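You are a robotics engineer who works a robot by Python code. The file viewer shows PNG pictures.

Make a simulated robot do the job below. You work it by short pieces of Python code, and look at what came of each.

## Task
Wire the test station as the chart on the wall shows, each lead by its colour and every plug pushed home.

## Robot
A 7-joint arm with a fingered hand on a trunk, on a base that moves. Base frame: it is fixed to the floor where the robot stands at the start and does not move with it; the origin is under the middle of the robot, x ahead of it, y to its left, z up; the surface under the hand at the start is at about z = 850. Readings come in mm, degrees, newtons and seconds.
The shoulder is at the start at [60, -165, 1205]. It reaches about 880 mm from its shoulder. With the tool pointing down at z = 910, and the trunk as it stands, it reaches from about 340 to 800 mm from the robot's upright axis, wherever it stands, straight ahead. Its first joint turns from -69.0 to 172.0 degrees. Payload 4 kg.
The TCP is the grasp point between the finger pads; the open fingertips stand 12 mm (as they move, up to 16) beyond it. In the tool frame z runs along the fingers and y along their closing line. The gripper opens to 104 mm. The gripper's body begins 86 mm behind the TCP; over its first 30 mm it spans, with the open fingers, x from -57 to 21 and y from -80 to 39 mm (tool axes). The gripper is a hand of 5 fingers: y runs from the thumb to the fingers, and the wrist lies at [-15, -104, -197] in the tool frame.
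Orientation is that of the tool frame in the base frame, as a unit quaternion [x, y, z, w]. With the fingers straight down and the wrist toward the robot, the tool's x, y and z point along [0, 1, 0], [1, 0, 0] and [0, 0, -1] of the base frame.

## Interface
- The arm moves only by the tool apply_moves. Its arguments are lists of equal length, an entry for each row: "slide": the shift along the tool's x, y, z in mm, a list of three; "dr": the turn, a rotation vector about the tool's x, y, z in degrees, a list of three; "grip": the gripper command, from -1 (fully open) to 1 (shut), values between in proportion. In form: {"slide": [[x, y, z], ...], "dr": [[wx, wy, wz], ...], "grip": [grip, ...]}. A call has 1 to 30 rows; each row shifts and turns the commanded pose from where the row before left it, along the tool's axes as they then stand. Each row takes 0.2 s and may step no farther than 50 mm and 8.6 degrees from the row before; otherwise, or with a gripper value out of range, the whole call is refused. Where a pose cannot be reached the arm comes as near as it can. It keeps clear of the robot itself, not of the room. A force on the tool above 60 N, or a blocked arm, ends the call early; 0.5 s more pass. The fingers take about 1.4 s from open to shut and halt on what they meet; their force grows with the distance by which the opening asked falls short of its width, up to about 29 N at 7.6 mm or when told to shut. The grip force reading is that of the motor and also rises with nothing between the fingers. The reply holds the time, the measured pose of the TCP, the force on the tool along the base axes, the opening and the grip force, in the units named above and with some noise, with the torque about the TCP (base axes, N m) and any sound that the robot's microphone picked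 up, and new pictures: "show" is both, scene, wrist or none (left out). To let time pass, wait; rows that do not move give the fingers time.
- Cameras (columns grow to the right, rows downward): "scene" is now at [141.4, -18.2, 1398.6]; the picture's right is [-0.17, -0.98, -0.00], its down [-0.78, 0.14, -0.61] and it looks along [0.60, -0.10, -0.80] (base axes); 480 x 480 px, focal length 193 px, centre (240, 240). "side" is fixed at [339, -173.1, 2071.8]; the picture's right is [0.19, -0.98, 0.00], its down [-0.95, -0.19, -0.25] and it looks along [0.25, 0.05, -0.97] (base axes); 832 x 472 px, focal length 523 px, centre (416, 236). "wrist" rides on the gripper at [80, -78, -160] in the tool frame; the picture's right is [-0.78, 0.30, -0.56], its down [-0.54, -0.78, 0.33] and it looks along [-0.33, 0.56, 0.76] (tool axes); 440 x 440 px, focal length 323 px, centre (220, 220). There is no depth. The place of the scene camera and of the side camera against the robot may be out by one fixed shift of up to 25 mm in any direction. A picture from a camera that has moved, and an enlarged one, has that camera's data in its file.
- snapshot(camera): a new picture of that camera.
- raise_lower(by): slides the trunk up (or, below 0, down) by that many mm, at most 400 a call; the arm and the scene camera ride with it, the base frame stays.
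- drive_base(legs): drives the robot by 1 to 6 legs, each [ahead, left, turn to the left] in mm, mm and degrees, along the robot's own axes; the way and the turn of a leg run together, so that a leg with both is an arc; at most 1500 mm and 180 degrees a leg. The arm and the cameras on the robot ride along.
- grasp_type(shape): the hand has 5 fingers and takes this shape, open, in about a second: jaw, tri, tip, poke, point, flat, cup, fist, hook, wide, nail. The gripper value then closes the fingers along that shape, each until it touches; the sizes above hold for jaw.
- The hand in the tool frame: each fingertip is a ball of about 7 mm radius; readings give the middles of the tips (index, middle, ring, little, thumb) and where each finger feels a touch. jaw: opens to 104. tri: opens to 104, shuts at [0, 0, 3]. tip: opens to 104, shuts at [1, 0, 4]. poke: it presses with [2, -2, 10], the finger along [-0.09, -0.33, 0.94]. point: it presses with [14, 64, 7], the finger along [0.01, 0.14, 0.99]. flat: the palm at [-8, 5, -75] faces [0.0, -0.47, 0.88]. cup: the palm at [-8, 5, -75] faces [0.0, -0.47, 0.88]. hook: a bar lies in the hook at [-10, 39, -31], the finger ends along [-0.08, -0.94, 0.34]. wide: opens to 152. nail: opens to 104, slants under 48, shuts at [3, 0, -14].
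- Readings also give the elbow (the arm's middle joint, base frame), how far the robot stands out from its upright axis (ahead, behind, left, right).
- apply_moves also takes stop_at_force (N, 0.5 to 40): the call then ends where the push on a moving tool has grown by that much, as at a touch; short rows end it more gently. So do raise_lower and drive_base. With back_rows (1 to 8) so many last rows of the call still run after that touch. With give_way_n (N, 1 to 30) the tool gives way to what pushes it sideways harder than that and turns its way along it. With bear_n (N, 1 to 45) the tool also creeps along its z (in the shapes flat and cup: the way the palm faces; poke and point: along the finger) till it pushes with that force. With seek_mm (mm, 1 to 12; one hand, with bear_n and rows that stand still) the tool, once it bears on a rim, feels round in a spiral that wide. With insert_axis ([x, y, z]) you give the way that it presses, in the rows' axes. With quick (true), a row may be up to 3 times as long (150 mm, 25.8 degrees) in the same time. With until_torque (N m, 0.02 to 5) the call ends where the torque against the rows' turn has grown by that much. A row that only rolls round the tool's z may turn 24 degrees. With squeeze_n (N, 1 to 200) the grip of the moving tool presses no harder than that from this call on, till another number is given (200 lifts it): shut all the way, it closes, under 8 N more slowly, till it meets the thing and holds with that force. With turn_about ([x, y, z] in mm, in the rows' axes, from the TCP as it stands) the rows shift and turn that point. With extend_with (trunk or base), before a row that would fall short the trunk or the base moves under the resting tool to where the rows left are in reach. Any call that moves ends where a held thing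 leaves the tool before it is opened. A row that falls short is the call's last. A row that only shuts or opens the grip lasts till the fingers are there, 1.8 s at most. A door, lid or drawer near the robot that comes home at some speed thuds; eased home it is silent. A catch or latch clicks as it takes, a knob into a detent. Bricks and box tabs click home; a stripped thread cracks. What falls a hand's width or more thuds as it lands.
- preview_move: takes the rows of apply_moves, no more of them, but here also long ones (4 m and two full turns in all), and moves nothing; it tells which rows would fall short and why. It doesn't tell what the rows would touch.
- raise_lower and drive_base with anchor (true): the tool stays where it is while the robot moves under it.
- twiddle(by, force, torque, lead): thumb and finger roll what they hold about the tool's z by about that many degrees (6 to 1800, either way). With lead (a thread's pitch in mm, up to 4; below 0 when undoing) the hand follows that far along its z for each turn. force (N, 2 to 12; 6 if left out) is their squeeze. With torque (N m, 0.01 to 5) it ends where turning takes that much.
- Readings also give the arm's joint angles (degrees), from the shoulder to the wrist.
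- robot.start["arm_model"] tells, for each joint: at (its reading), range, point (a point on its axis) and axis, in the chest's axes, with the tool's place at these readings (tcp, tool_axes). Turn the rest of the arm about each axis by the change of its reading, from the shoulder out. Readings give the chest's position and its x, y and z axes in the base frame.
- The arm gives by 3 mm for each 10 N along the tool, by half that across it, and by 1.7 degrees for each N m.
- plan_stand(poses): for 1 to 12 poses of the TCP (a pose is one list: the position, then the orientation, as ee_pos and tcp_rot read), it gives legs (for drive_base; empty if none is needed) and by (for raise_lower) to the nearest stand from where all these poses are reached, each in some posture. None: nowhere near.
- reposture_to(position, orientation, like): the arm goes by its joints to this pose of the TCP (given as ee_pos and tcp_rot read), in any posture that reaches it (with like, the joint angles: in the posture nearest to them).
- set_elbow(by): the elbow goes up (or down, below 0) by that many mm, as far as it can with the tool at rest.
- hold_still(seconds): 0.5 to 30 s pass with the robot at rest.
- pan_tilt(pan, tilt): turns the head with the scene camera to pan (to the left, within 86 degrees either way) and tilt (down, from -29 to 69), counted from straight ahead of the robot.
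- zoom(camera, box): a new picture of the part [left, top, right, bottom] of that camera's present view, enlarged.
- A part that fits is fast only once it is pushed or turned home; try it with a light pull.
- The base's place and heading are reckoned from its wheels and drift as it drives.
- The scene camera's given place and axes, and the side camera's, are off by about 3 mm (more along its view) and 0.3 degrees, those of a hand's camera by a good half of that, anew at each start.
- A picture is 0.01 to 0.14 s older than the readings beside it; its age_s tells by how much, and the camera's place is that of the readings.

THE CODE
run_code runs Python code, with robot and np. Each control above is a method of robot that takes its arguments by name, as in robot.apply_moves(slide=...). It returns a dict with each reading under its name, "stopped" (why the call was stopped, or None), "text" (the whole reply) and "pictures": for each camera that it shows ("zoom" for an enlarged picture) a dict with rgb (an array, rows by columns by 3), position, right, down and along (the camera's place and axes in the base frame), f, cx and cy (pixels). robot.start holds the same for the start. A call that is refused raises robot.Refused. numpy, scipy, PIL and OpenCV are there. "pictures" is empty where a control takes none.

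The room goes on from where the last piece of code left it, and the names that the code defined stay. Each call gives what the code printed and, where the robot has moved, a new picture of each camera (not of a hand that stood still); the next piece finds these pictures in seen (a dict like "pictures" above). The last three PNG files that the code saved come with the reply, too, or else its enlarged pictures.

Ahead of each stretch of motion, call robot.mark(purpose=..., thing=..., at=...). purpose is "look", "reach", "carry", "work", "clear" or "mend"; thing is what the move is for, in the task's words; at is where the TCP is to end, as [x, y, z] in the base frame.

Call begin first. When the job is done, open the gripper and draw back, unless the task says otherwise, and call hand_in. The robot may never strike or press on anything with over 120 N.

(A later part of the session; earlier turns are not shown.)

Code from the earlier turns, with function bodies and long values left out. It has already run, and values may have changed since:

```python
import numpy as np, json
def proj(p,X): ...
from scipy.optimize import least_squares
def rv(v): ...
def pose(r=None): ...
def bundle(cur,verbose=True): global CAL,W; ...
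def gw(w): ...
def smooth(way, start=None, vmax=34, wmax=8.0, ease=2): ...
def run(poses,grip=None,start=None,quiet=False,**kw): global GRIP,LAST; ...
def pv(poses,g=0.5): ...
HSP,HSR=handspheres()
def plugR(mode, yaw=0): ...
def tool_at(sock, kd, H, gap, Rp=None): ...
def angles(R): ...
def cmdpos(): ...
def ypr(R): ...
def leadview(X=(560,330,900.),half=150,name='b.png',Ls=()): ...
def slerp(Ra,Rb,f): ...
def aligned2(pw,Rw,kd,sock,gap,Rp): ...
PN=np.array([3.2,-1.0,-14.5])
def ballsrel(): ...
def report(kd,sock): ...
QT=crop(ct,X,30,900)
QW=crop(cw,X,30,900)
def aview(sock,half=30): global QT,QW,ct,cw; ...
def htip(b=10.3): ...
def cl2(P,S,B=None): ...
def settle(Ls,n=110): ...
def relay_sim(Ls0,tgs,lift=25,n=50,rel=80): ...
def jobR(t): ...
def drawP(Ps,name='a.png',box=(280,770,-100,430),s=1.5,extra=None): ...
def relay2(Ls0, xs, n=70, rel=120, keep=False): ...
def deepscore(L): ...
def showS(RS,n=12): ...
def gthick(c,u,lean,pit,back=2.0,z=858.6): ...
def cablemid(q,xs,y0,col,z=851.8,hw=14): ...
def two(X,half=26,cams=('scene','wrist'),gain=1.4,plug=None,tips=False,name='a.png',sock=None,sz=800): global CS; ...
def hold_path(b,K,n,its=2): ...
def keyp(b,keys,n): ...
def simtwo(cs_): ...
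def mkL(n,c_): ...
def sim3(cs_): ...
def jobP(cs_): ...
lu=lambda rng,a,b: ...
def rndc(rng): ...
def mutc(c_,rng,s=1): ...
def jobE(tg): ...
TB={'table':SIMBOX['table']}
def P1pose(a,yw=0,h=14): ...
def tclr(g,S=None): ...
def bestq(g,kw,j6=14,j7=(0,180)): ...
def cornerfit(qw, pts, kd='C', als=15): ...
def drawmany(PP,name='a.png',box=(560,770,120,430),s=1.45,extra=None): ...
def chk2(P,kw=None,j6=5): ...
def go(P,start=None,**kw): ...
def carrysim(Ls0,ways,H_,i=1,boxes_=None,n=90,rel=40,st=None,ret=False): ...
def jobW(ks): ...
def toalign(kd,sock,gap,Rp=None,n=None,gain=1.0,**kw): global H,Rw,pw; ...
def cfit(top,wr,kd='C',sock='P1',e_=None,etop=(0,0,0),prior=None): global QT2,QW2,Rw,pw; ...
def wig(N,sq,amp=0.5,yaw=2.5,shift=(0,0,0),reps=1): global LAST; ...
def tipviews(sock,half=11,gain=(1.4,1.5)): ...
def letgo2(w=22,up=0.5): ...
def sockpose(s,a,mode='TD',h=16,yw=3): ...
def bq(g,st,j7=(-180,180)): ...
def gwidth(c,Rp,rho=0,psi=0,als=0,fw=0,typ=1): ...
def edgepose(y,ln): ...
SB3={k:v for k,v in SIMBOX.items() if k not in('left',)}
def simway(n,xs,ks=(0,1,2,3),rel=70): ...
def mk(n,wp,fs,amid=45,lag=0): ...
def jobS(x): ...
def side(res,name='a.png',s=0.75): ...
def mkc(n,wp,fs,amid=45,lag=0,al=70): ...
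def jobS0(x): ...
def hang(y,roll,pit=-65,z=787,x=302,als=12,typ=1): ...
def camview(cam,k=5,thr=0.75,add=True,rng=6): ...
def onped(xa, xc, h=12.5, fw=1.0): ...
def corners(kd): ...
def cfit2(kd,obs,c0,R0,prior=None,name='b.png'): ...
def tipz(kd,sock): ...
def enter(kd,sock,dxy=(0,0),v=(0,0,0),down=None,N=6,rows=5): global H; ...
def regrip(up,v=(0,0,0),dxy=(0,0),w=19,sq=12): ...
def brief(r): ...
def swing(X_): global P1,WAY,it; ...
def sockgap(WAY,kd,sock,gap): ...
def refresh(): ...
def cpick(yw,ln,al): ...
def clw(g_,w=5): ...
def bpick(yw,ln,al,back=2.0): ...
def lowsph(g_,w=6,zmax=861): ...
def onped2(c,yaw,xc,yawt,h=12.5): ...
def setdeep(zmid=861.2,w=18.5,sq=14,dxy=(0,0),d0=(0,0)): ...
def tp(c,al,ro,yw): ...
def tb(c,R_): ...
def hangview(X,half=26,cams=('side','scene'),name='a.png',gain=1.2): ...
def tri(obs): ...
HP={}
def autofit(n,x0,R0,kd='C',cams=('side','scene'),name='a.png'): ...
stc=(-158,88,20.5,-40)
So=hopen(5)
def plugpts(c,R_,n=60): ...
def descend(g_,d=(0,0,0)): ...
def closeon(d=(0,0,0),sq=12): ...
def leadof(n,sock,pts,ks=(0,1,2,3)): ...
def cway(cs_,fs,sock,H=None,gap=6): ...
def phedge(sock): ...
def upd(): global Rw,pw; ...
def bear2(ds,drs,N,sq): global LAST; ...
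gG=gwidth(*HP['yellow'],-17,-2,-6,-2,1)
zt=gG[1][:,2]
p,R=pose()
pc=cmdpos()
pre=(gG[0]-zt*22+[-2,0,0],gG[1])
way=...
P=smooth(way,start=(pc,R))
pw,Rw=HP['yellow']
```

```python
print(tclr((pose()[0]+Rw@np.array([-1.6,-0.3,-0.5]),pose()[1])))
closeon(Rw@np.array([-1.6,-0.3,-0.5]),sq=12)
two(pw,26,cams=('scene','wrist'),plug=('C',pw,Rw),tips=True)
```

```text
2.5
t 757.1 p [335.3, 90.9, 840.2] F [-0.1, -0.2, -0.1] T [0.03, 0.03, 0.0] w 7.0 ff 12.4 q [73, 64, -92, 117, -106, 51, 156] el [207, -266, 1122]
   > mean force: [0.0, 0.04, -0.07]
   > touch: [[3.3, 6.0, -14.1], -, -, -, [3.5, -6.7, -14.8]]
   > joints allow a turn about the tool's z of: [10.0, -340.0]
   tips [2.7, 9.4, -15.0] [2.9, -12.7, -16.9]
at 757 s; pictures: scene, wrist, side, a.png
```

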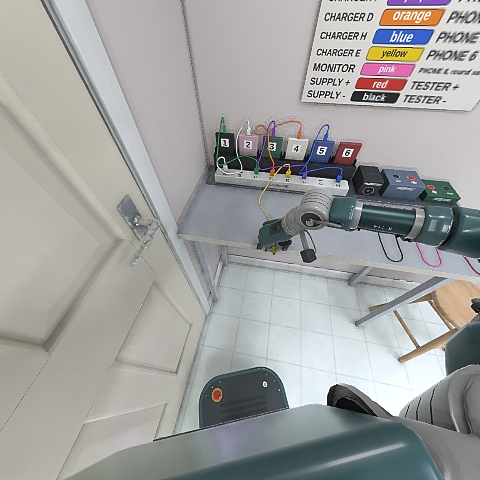

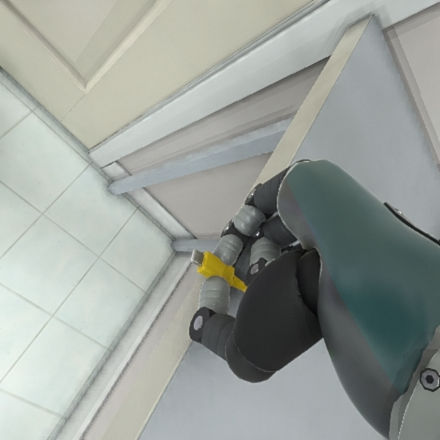

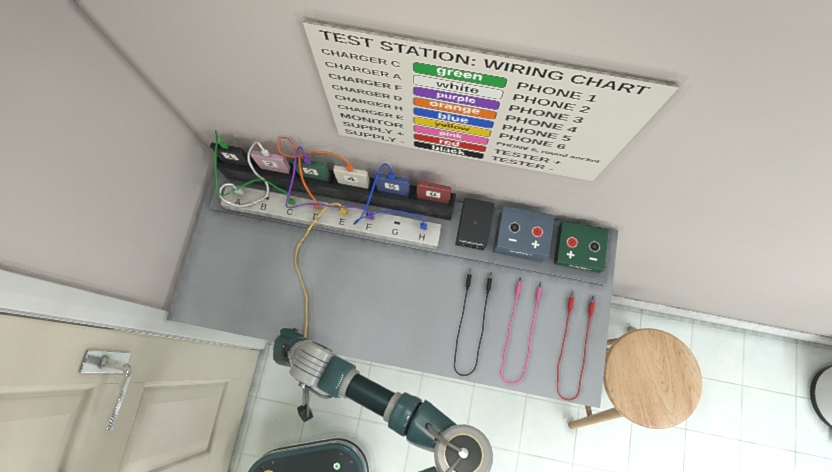

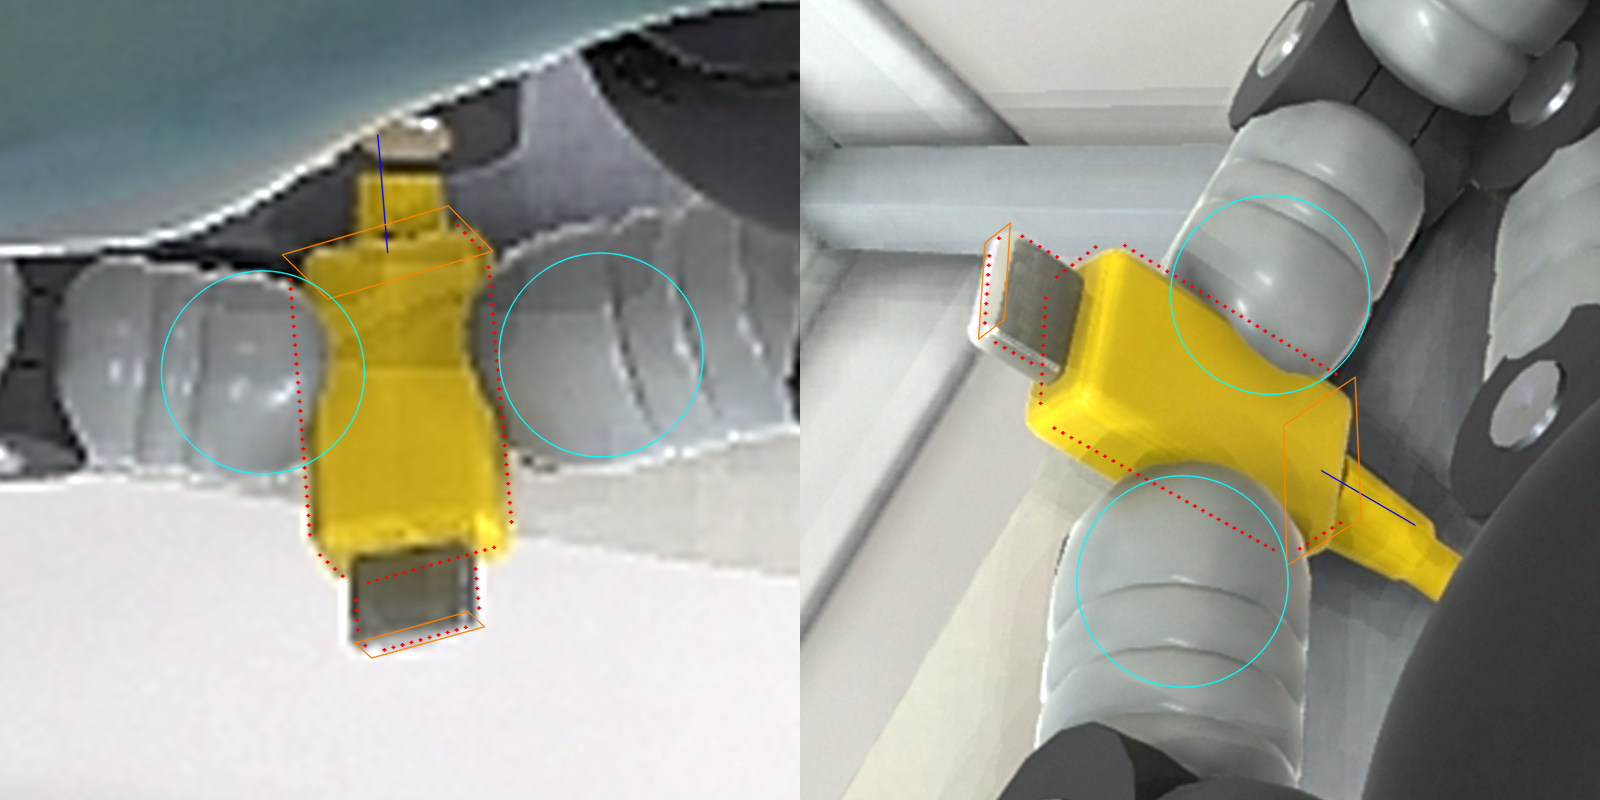

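```python
pw,Rw=cfit2('C',{'wrist':dict(flf=(316,254),frf=(278,398),frb=(231,418),rlf=(549,404),rrf=(530,538),tlf=(211,235),trf=(183,326),trb=(171,332)),'scene':dict(rlf=(306,256),flf=(312,540),frb=(508,550),tlf=(353,636),trf=(474,620),rrf=(470,232))},pw,Rw,name='a.png')
p,R=pose(); H=(R.T@(pw-p),R.T@Rw); print(H[0],ypr(H[1]),ballsrel())
e_=tool_at(W['P6'],'C',H,6.5); print(e_[0],angles(e_[1]),bq(e_,stc))
leadview((560,20,900),230)
```

```text
fit [ 0.8  -0.52 -1.32  9.58  0.85 -1.16] res [-0.6 -2.1  2.6 -2.3 -2.7  2.  -0.4 -1.  -0.4  1.1  0.6 -1.7  2.5  1.3 -1.2  3.6 -0.2 -1.2  1.2 -0.2  0.   1.5 -0.1  0.8 -1.5 -0.   0.1 -2.3]
c [328.67  92.94 851.05] [-172.   -6.   23.] in tool [  3.96   0.26 -12.26]
[  3.96   0.26 -12.26] [  -3.   -6. -169.] [[-1.38 -8.35  4.59]
 [-0.02 13.65  2.07]]
[ 731.89 -119.01 1044.71] (np.float64(-5.702902438604921), np.float64(-87.48482638671562), np.float64(11.122484879423087)) (np.float64(24.533074242195028), [58, 38, 8, 27, -72, 65, -2], [253, -163, 1045])
at 757 s; pictures: a.png, b.png
```

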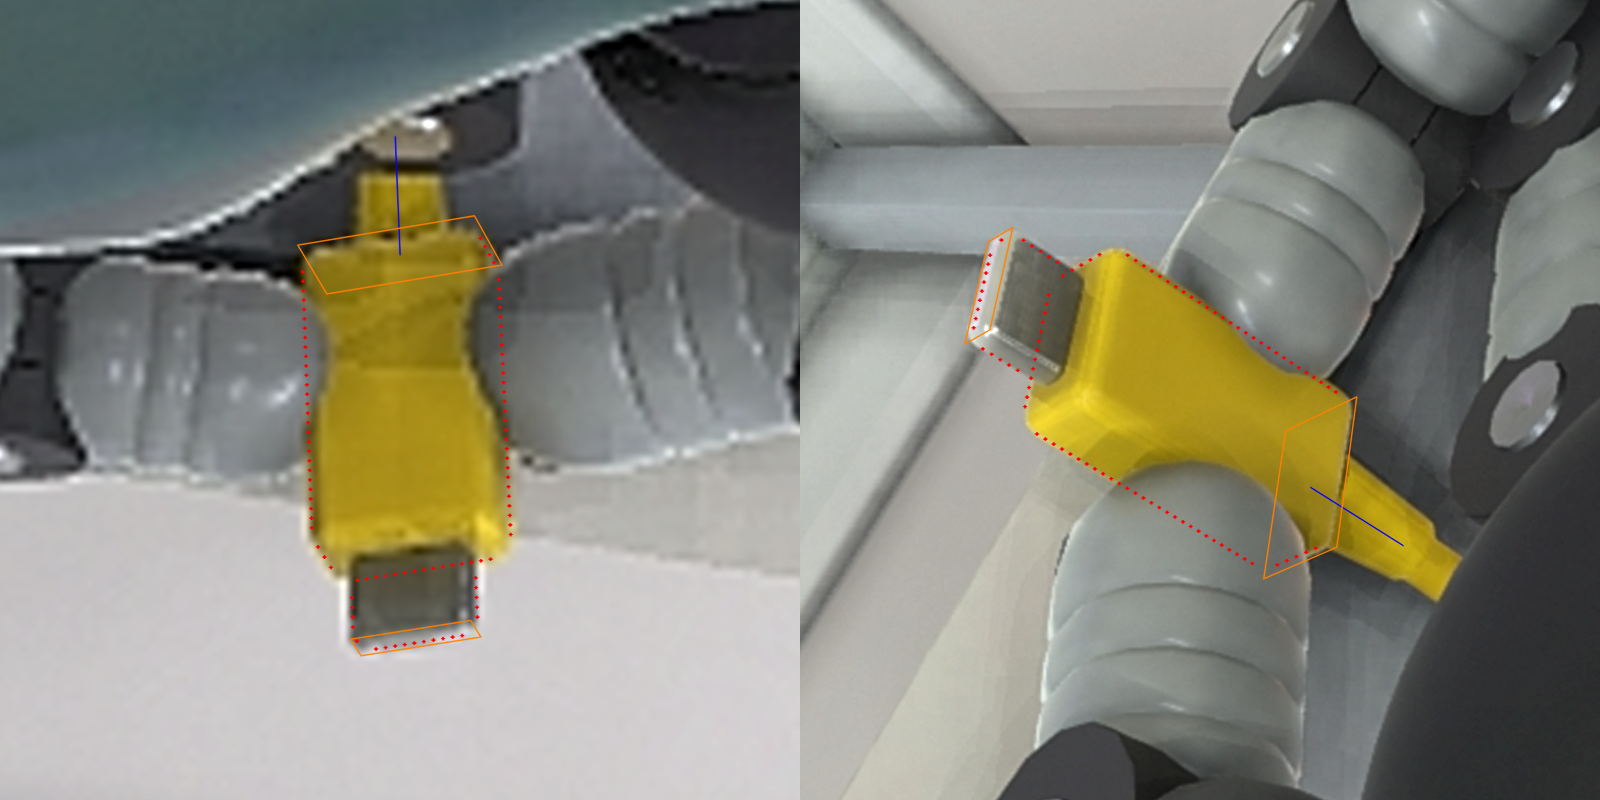

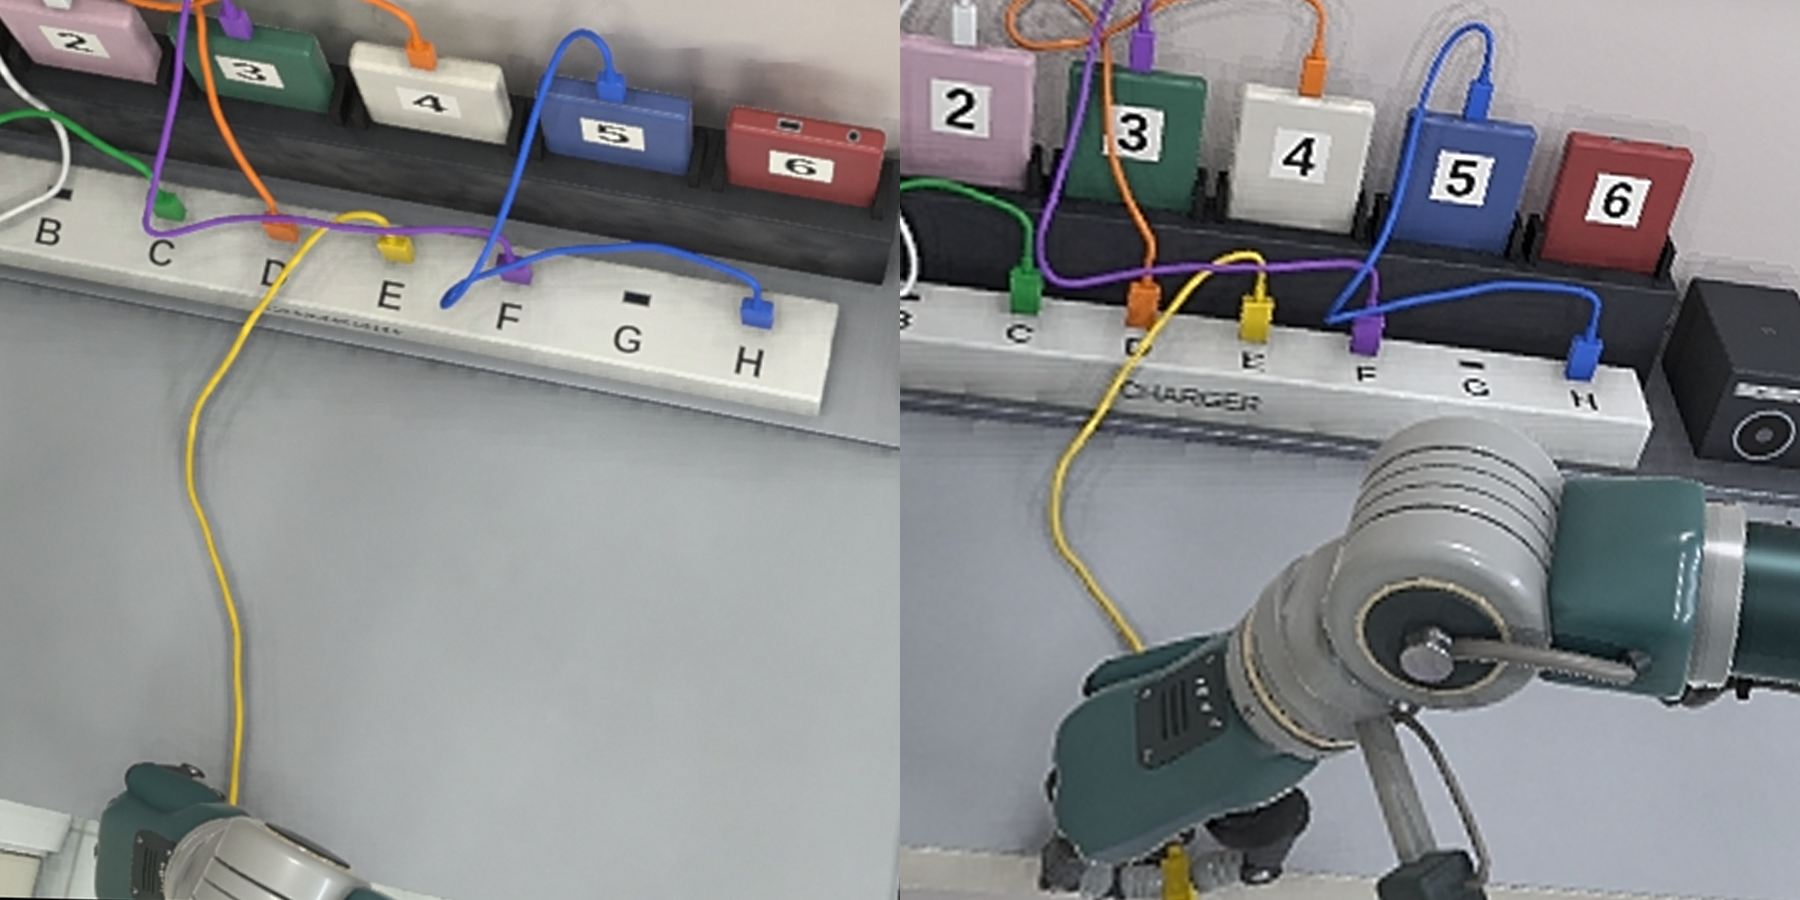

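```python
H=(np.array([5.3,-0.4,-14.3]),H[1]); upd(); e_=tool_at(W['P6'],'C',H,6.5)
way=cway([(326,93,872),(405,55,935),(560,-70,1015),(-42,10,6)],[0,.2,.8,1],'P6',gap=6.5)[:-1]
P=smooth(way,vmax=28); print(len(P),cl2(P[1:],HSP,SB3),chk2(P[::2]),pv(P+[e_,tool_at(W['P6'],'C',H,-10)]))
robot.mark(purpose='carry',thing='yellow lead, small plug to phone 6',at=e_[0].tolist())
r=go(P); upd()
leadview((680,-40,1000),160)
```

```text
20 {} [26, 25, 27, 28, 30, 34, 43, 55, 70, 54] every row is in reach
t 762.3 p [691.7, -106.1, 1054.0] F [-0.8, 0.4, -0.4] T [0.0, 0.0, -0.01] w 6.0 ff 11.8 q [51, 61, -45, 55, -8, 42, -13] el [194, -267, 1068]
   > touch: [[3.7, 4.8, -14.4], -, -, -, [3.6, -7.0, -15.0]]
   > joints allow a turn about the tool's z of: [160.0, -140.0]
   tips [3.8, 8.6, -13.7] [2.5, -11.7, -15.8]
   err [0.06 1.96 1.72] [-0.12 -0.17 -0.04]
at 762 s; pictures: scene, wrist, side, b.png
```

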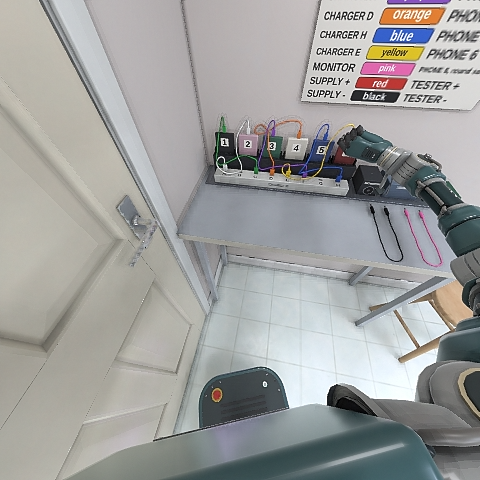

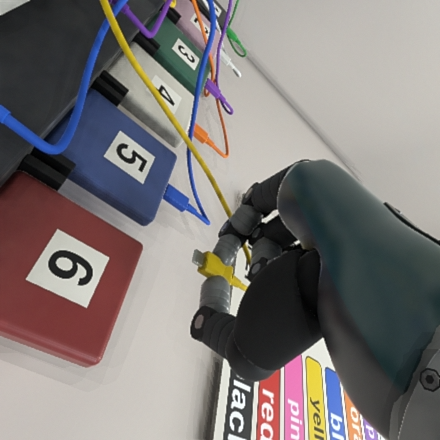

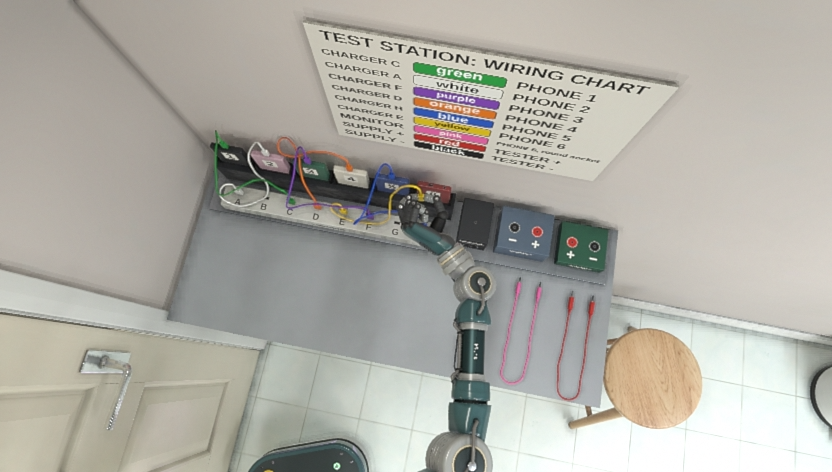

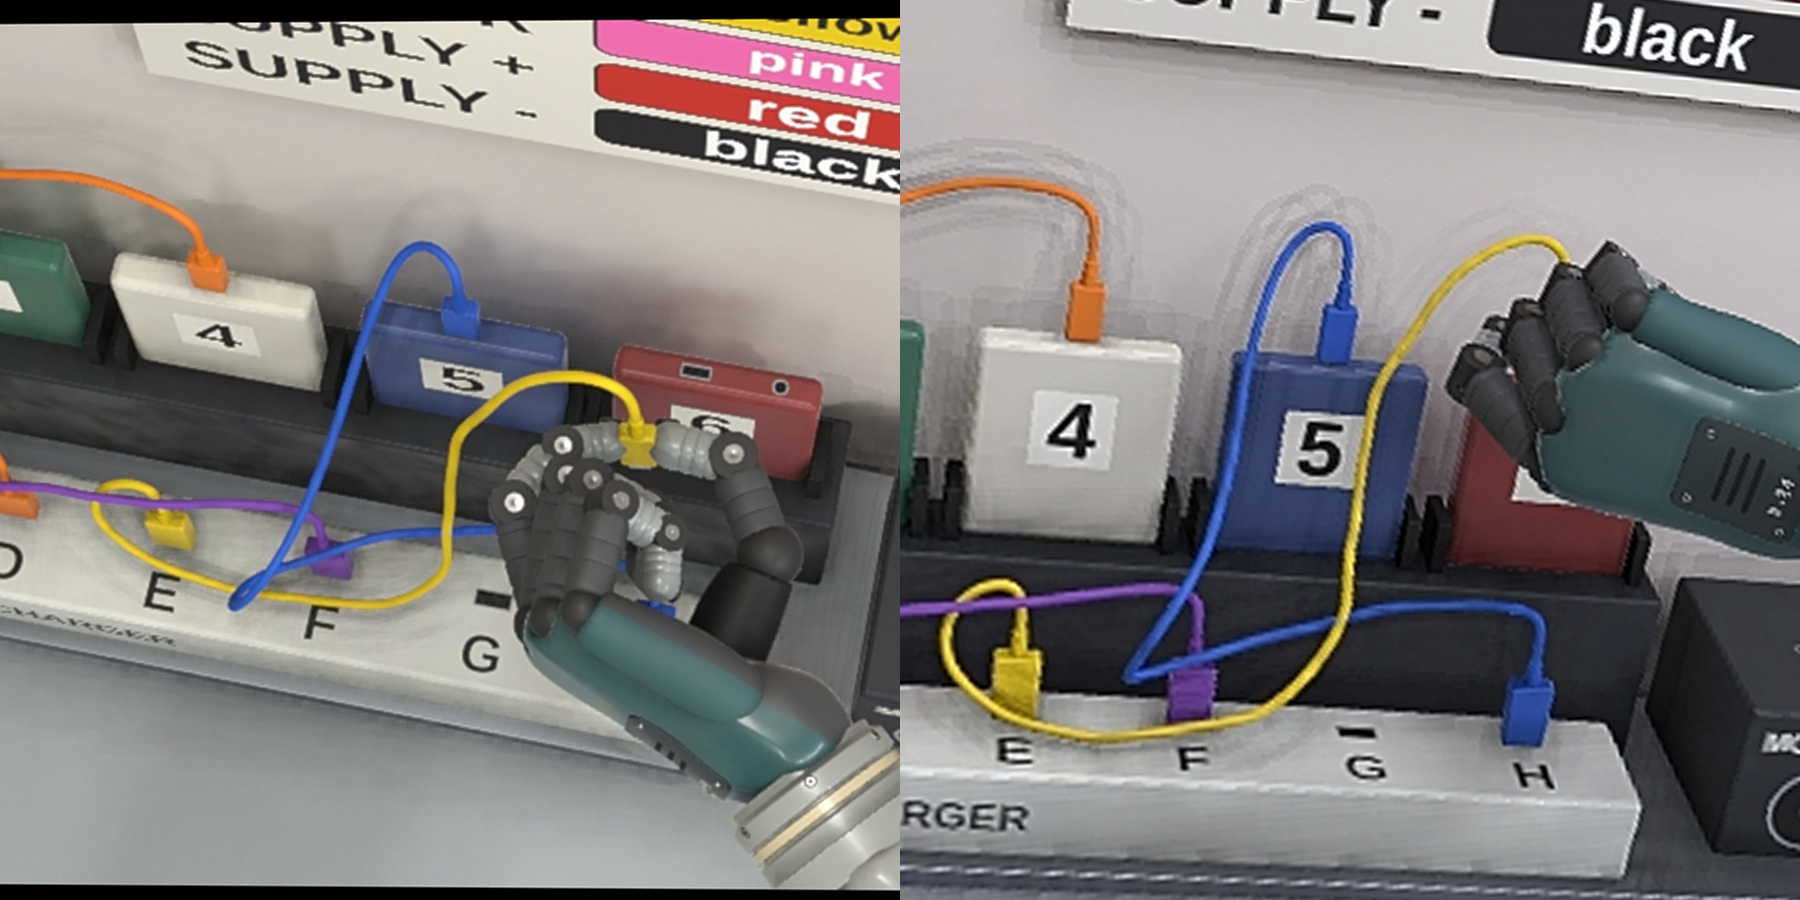

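```python
refresh(); p,R=pose(); pc=cmdpos(); print(p,pc)
e_=tool_at(W['P6'],'C',H,4.5)
P=smooth([(e_[0]+[-14,3,3],e_[1]),(e_[0],e_[1])],start=(pc,R),vmax=14,ease=1)
run(P+[P[-1]],start=(pc,R),stop_at_force=3); upd(); report('C','P6'); aview('P6',22); e=np.zeros(3)
```

```text
pose moved [ 0.2  1.5 -2.1]
[ 691.9  -104.56 1051.93] [ 691.88 -106.39 1052.73]
t 765.4 p [732.9, -116.8, 1043.3] F [0.4, 1.2, -0.5] T [-0.02, 0.0, 0.03] w 6.0 ff 11.7 q [63, 51, -49, 31, -14, 54, -13] el [237, -209, 1076]
   > touch: [[4.5, 5.0, -14.1], -, -, -, [4.8, -7.0, -14.2]]
   > joints allow a turn about the tool's z of: [20.0, -160.0]
   tips [3.8, 8.6, -13.7] [5.4, -12.6, -14.7]
   err [-0.74  1.26 -0.98] [-0.13 -0.01 -0.03]
tip-sock [-0.73  1.21  3.53] tilt [-0.13 -0.01 -0.03] in tool [  5.3  -0.4 -14.3]
at 765 s; pictures: scene, wrist, side, a.png
```

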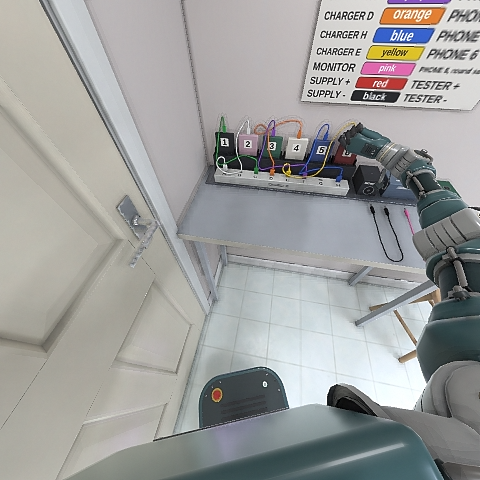

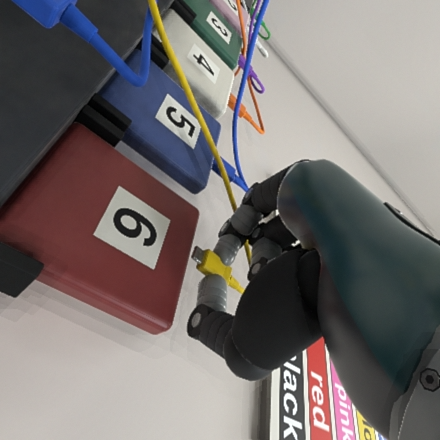

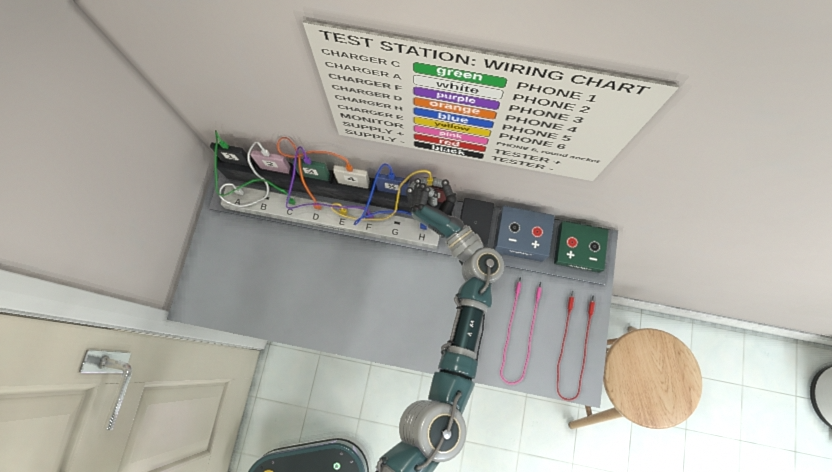

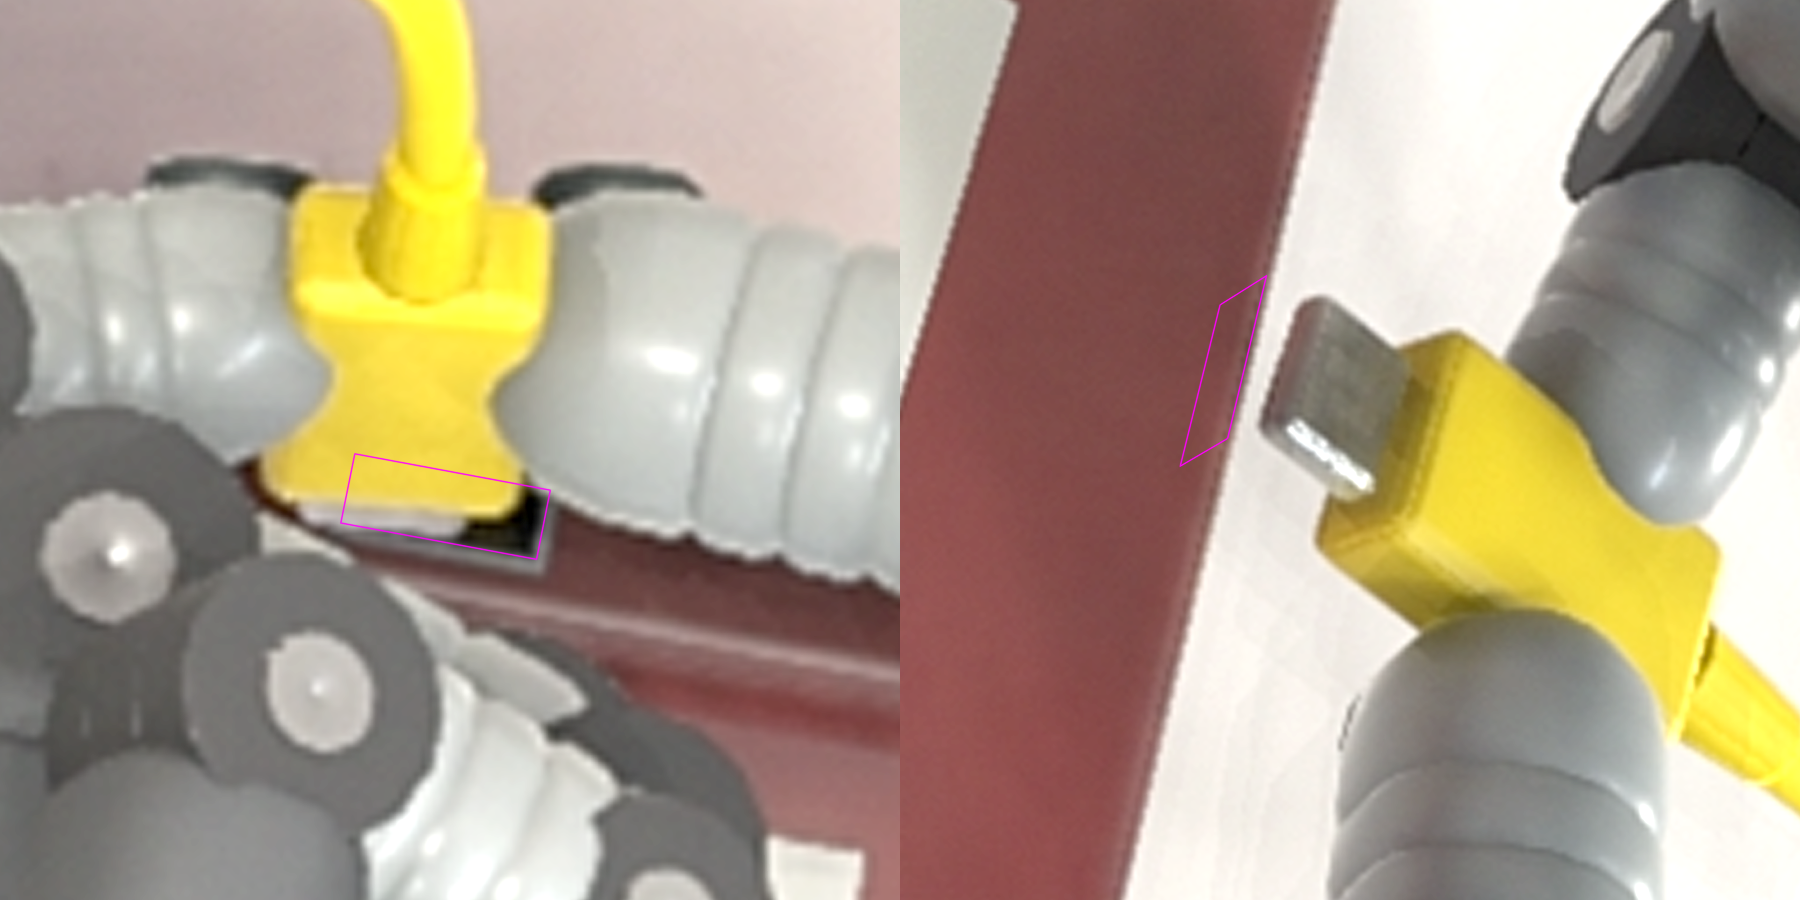

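```python
cfit(dict(rlb=(300,192),rrb=(545,208),rrf=(540,325),rlf=(297,308),flf=(275,492),frf=(515,510),tlf=(303,520),trf=(460,532)),dict(flf=(562,336),frf=(503,525),frb=(422,542),rlf=(812,540),tlf=(428,298),trf=(385,428),trb=(363,423)),'C','P6')
```

```text
fit [ 0.92  0.81 -0.63  0.42  4.78  7.12] res [ 4.  -0.3 -0.1 -0.1 -0.9 -0.3  2.4 -0.2  4.4  0.6  0.8  0.1  7.4 -2.7  5.2 -3.1 -0.5 -5.9  0.3 -5.1 -1.2 -2.4  8.9 -3.1  0.8 -2.1  1.7 -3.2  0.5  1.3]
tip-sock [-1.25  2.06  2.95] tilt [0.29 4.76 7.09] in tool [  6.06   0.19 -13.31]
at 765 s; pictures: a.png
```

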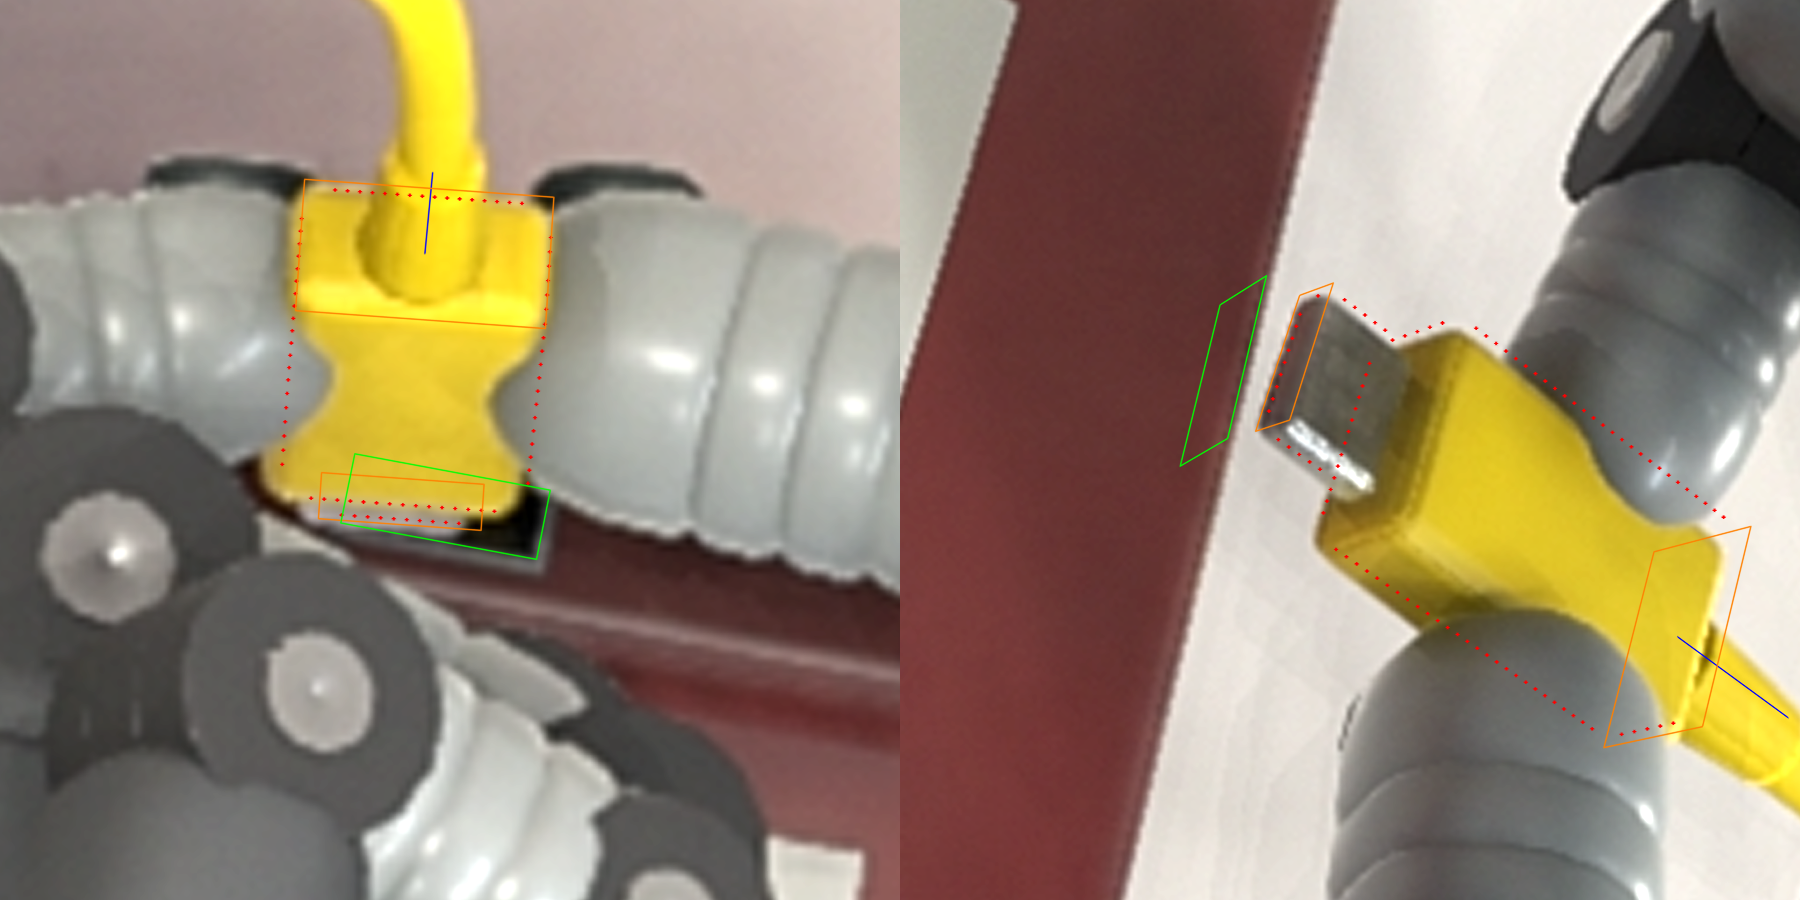

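```python
def cfit3(top,wr,kd,sock,se=0.8):
    global pw,Rw,e
    K=corners(kd); c0,R0=pw,Rw
    def res(x):
        c,R_=c0+x[:3],rv(np.radians(x[3:6]))@R0
        return np.concatenate([(proj(QT,c+R_@np.array(K[k]))-uv)/3 for k,uv in top.items()]+[(proj(QW,c+R_@np.array(K[k])-x[6:])-uv)/3 for k,uv in wr.items()]+[x[6:]/se])
    s=least_squares(res,np.zeros(9),loss='soft_l1'); e=s.x[6:]; print('e',e); cfit(top,wr,kd,sock)
cfit3(dict(rlb=(300,192),rrb=(545,208),rrf=(540,325),rlf=(297,308),flf=(275,492),frf=(515,510),tlf=(303,520),trf=(460,532)),dict(flf=(562,336),frf=(503,525),frb=(422,542),rlf=(812,540),tlf=(428,298),trf=(385,428),trb=(363,423)),'C','P6')
```

```text
e [-1.91  0.01 -0.2 ]
fit [-0.45  0.39  0.6   0.76  0.88  0.37] res [ 1.9 -0.2 -2.3  0.1 -2.7 -0.4  0.5 -0.3  0.4  2.2 -3.2  1.6  2.6 -0.5  0.4 -1.  -0.9 -2.1 -1.2 -2.2 -2.6 -0.2  6.   1.9  1.1  0.9  1.3 -0.9  0.   3.4]
tip-sock [-1.95  2.67  3.57] tilt [1.09 5.59 7.49] in tool [  5.45   0.68 -13.61]
at 765 s; pictures: a.png
```

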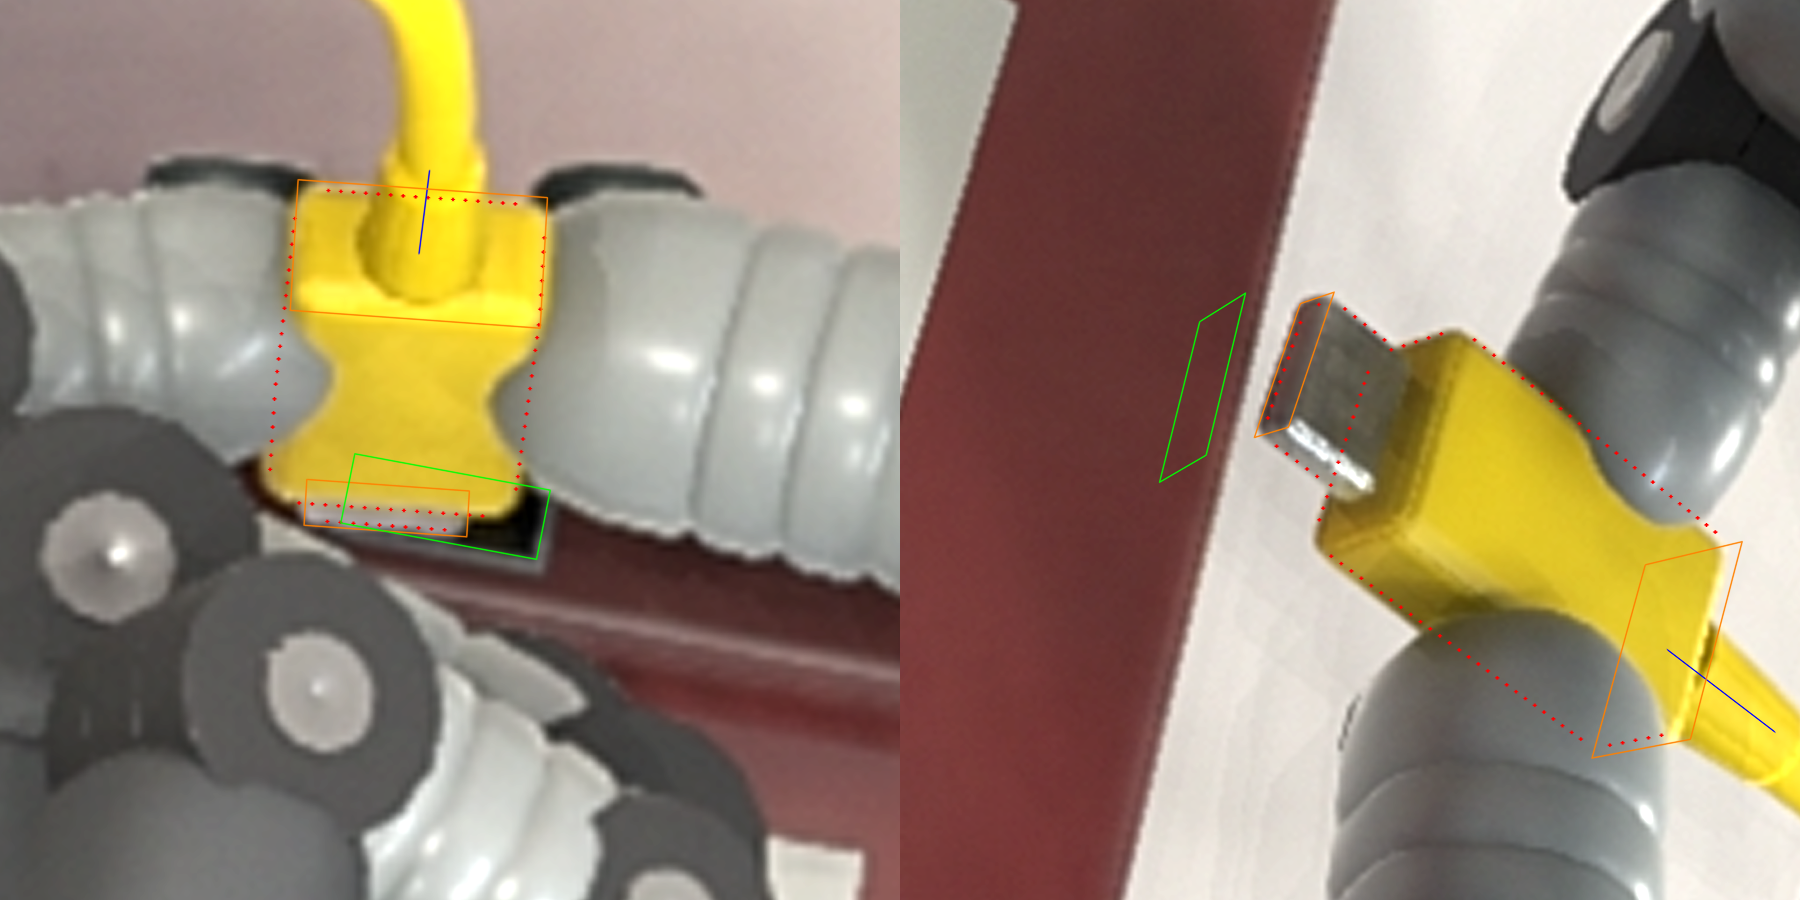

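```python
g_,H_=aligned2(pw,Rw,'C',W['P6'],2.2,plugR('')); print(angles(g_[1]),pv([g_,(g_[0]-[0,0,12],g_[1])]))
toalign('C','P6',2.2,stop_at_force=2.5); aview('P6',20); e=np.zeros(3)
```

```text
(np.float64(-11.084002243234178), np.float64(-89.44369498419448), np.float64(3.8740543523826214)) every row is in reach
t 767.1 p [732.8, -121.4, 1044.3] F [0.1, -0.5, 0.6] T [0.02, 0.01, 0.01] w 6.0 ff 12.2 q [54, 53, -42, 42, -9, 42, -23] el [221, -227, 1051]
   > touch: [[3.7, 4.9, -13.6], -, -, -, [4.2, -7.1, -14.7]]
   > joints allow a turn about the tool's z of: [40.0, -60.0]
   tips [3.8, 8.6, -13.7] [3.5, -12.1, -14.5]
   err [-0.21  0.45  0.41] [ 0.43 -0.13  0.27]
tip-sock [ 0.3  -0.5   3.24] tilt [ 0.43 -0.13  0.27] in tool [  5.45   0.68 -13.61]
at 767 s; pictures: scene, wrist, side, a.png
```

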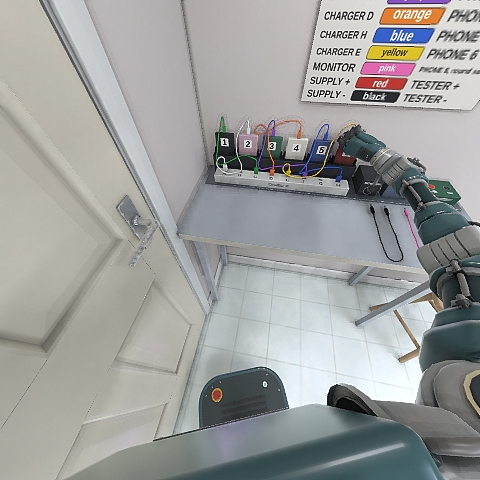

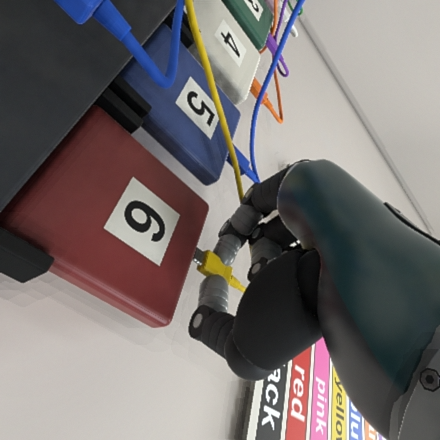

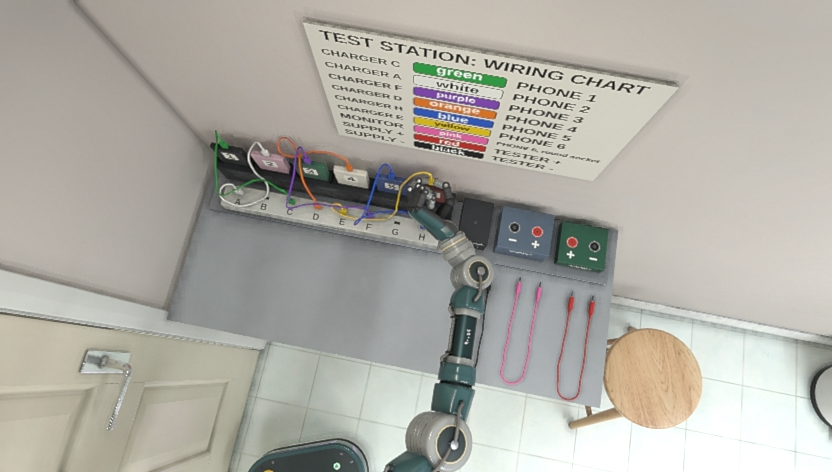

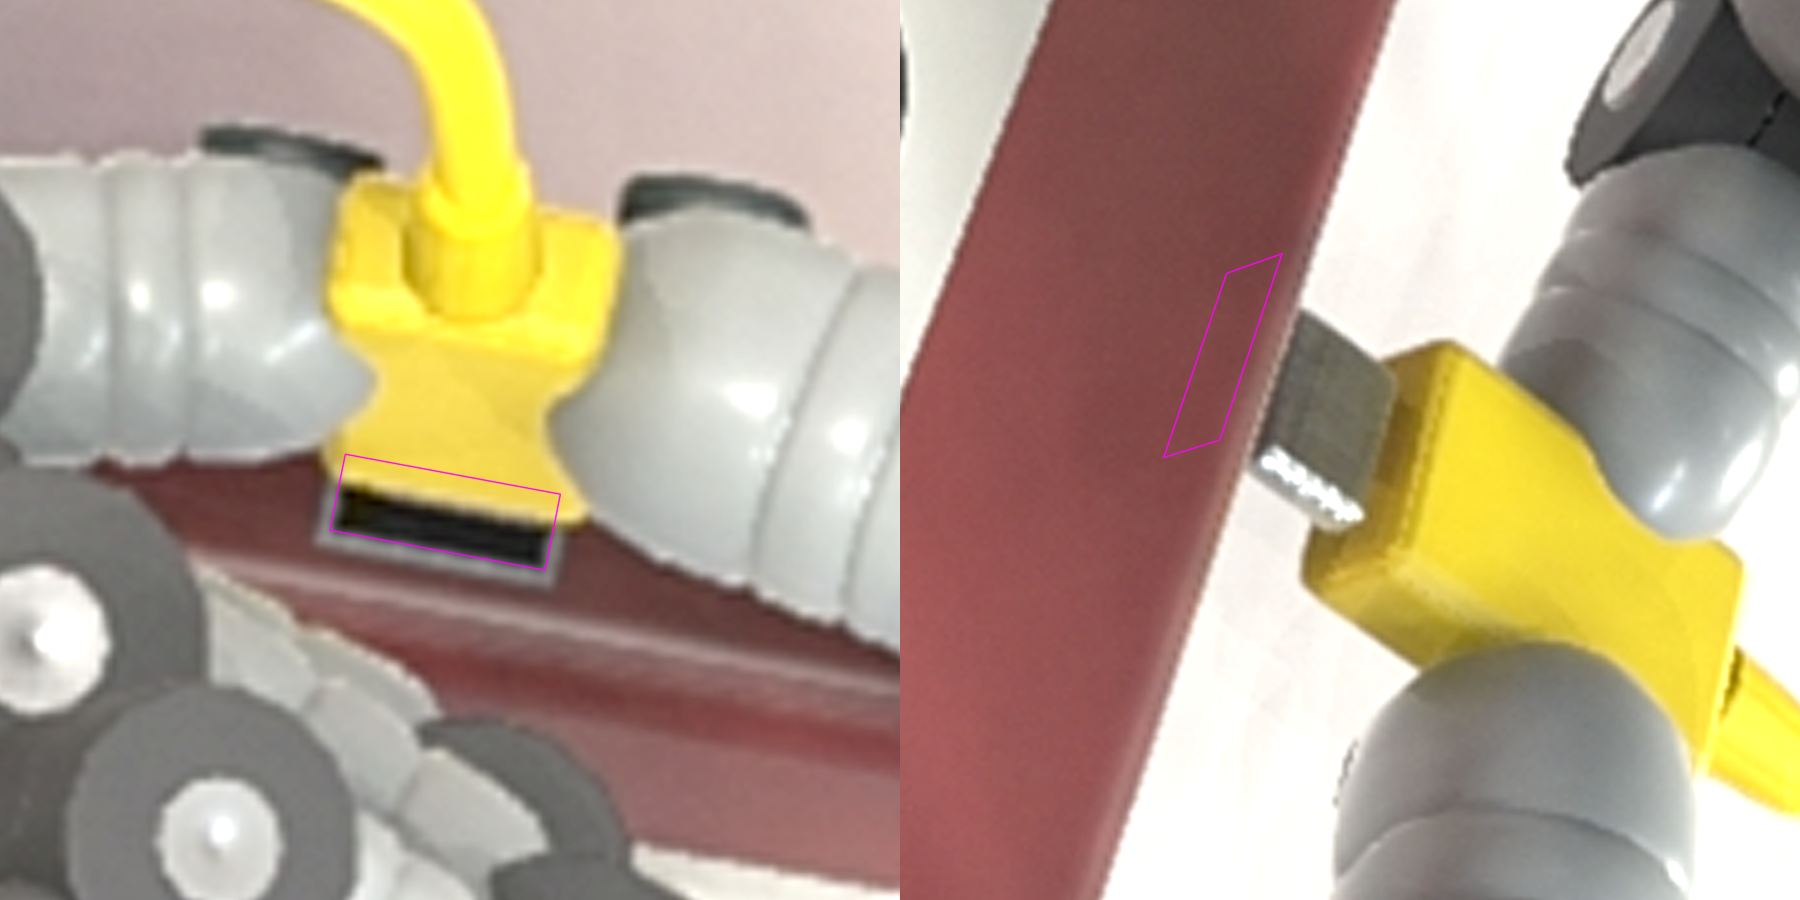

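```python
cfit3(dict(rlb=(352,181),rrb=(616,224),rrf=(595,357),rlf=(332,312),flf=(331,470),frf=(583,518)),dict(flf=(552,345),frf=(490,556),frb=(407,572),rlf=(835,560),tlf=(405,310)),'C','P6',se=0.5)
```

```text
e [-0.08 -1.48 -0.02]
fit [-0.04  0.08 -0.14 -1.56 -0.89 -0.07] res [ 2.2 -0.3 -1.6  0.1 -3.1 -0.4  0.2 -0.2  0.6  1.4 -0.6 -0.1 -0.6 -1.9 -0.3 -1.2 -3.6  2.2  7.9  2.1  0.7  0.7]
tip-sock [ 0.53 -0.89  3.11] tilt [-1.13 -1.02  0.2 ] in tool [  5.58   0.76 -13.67]
at 767 s; pictures: a.png
```

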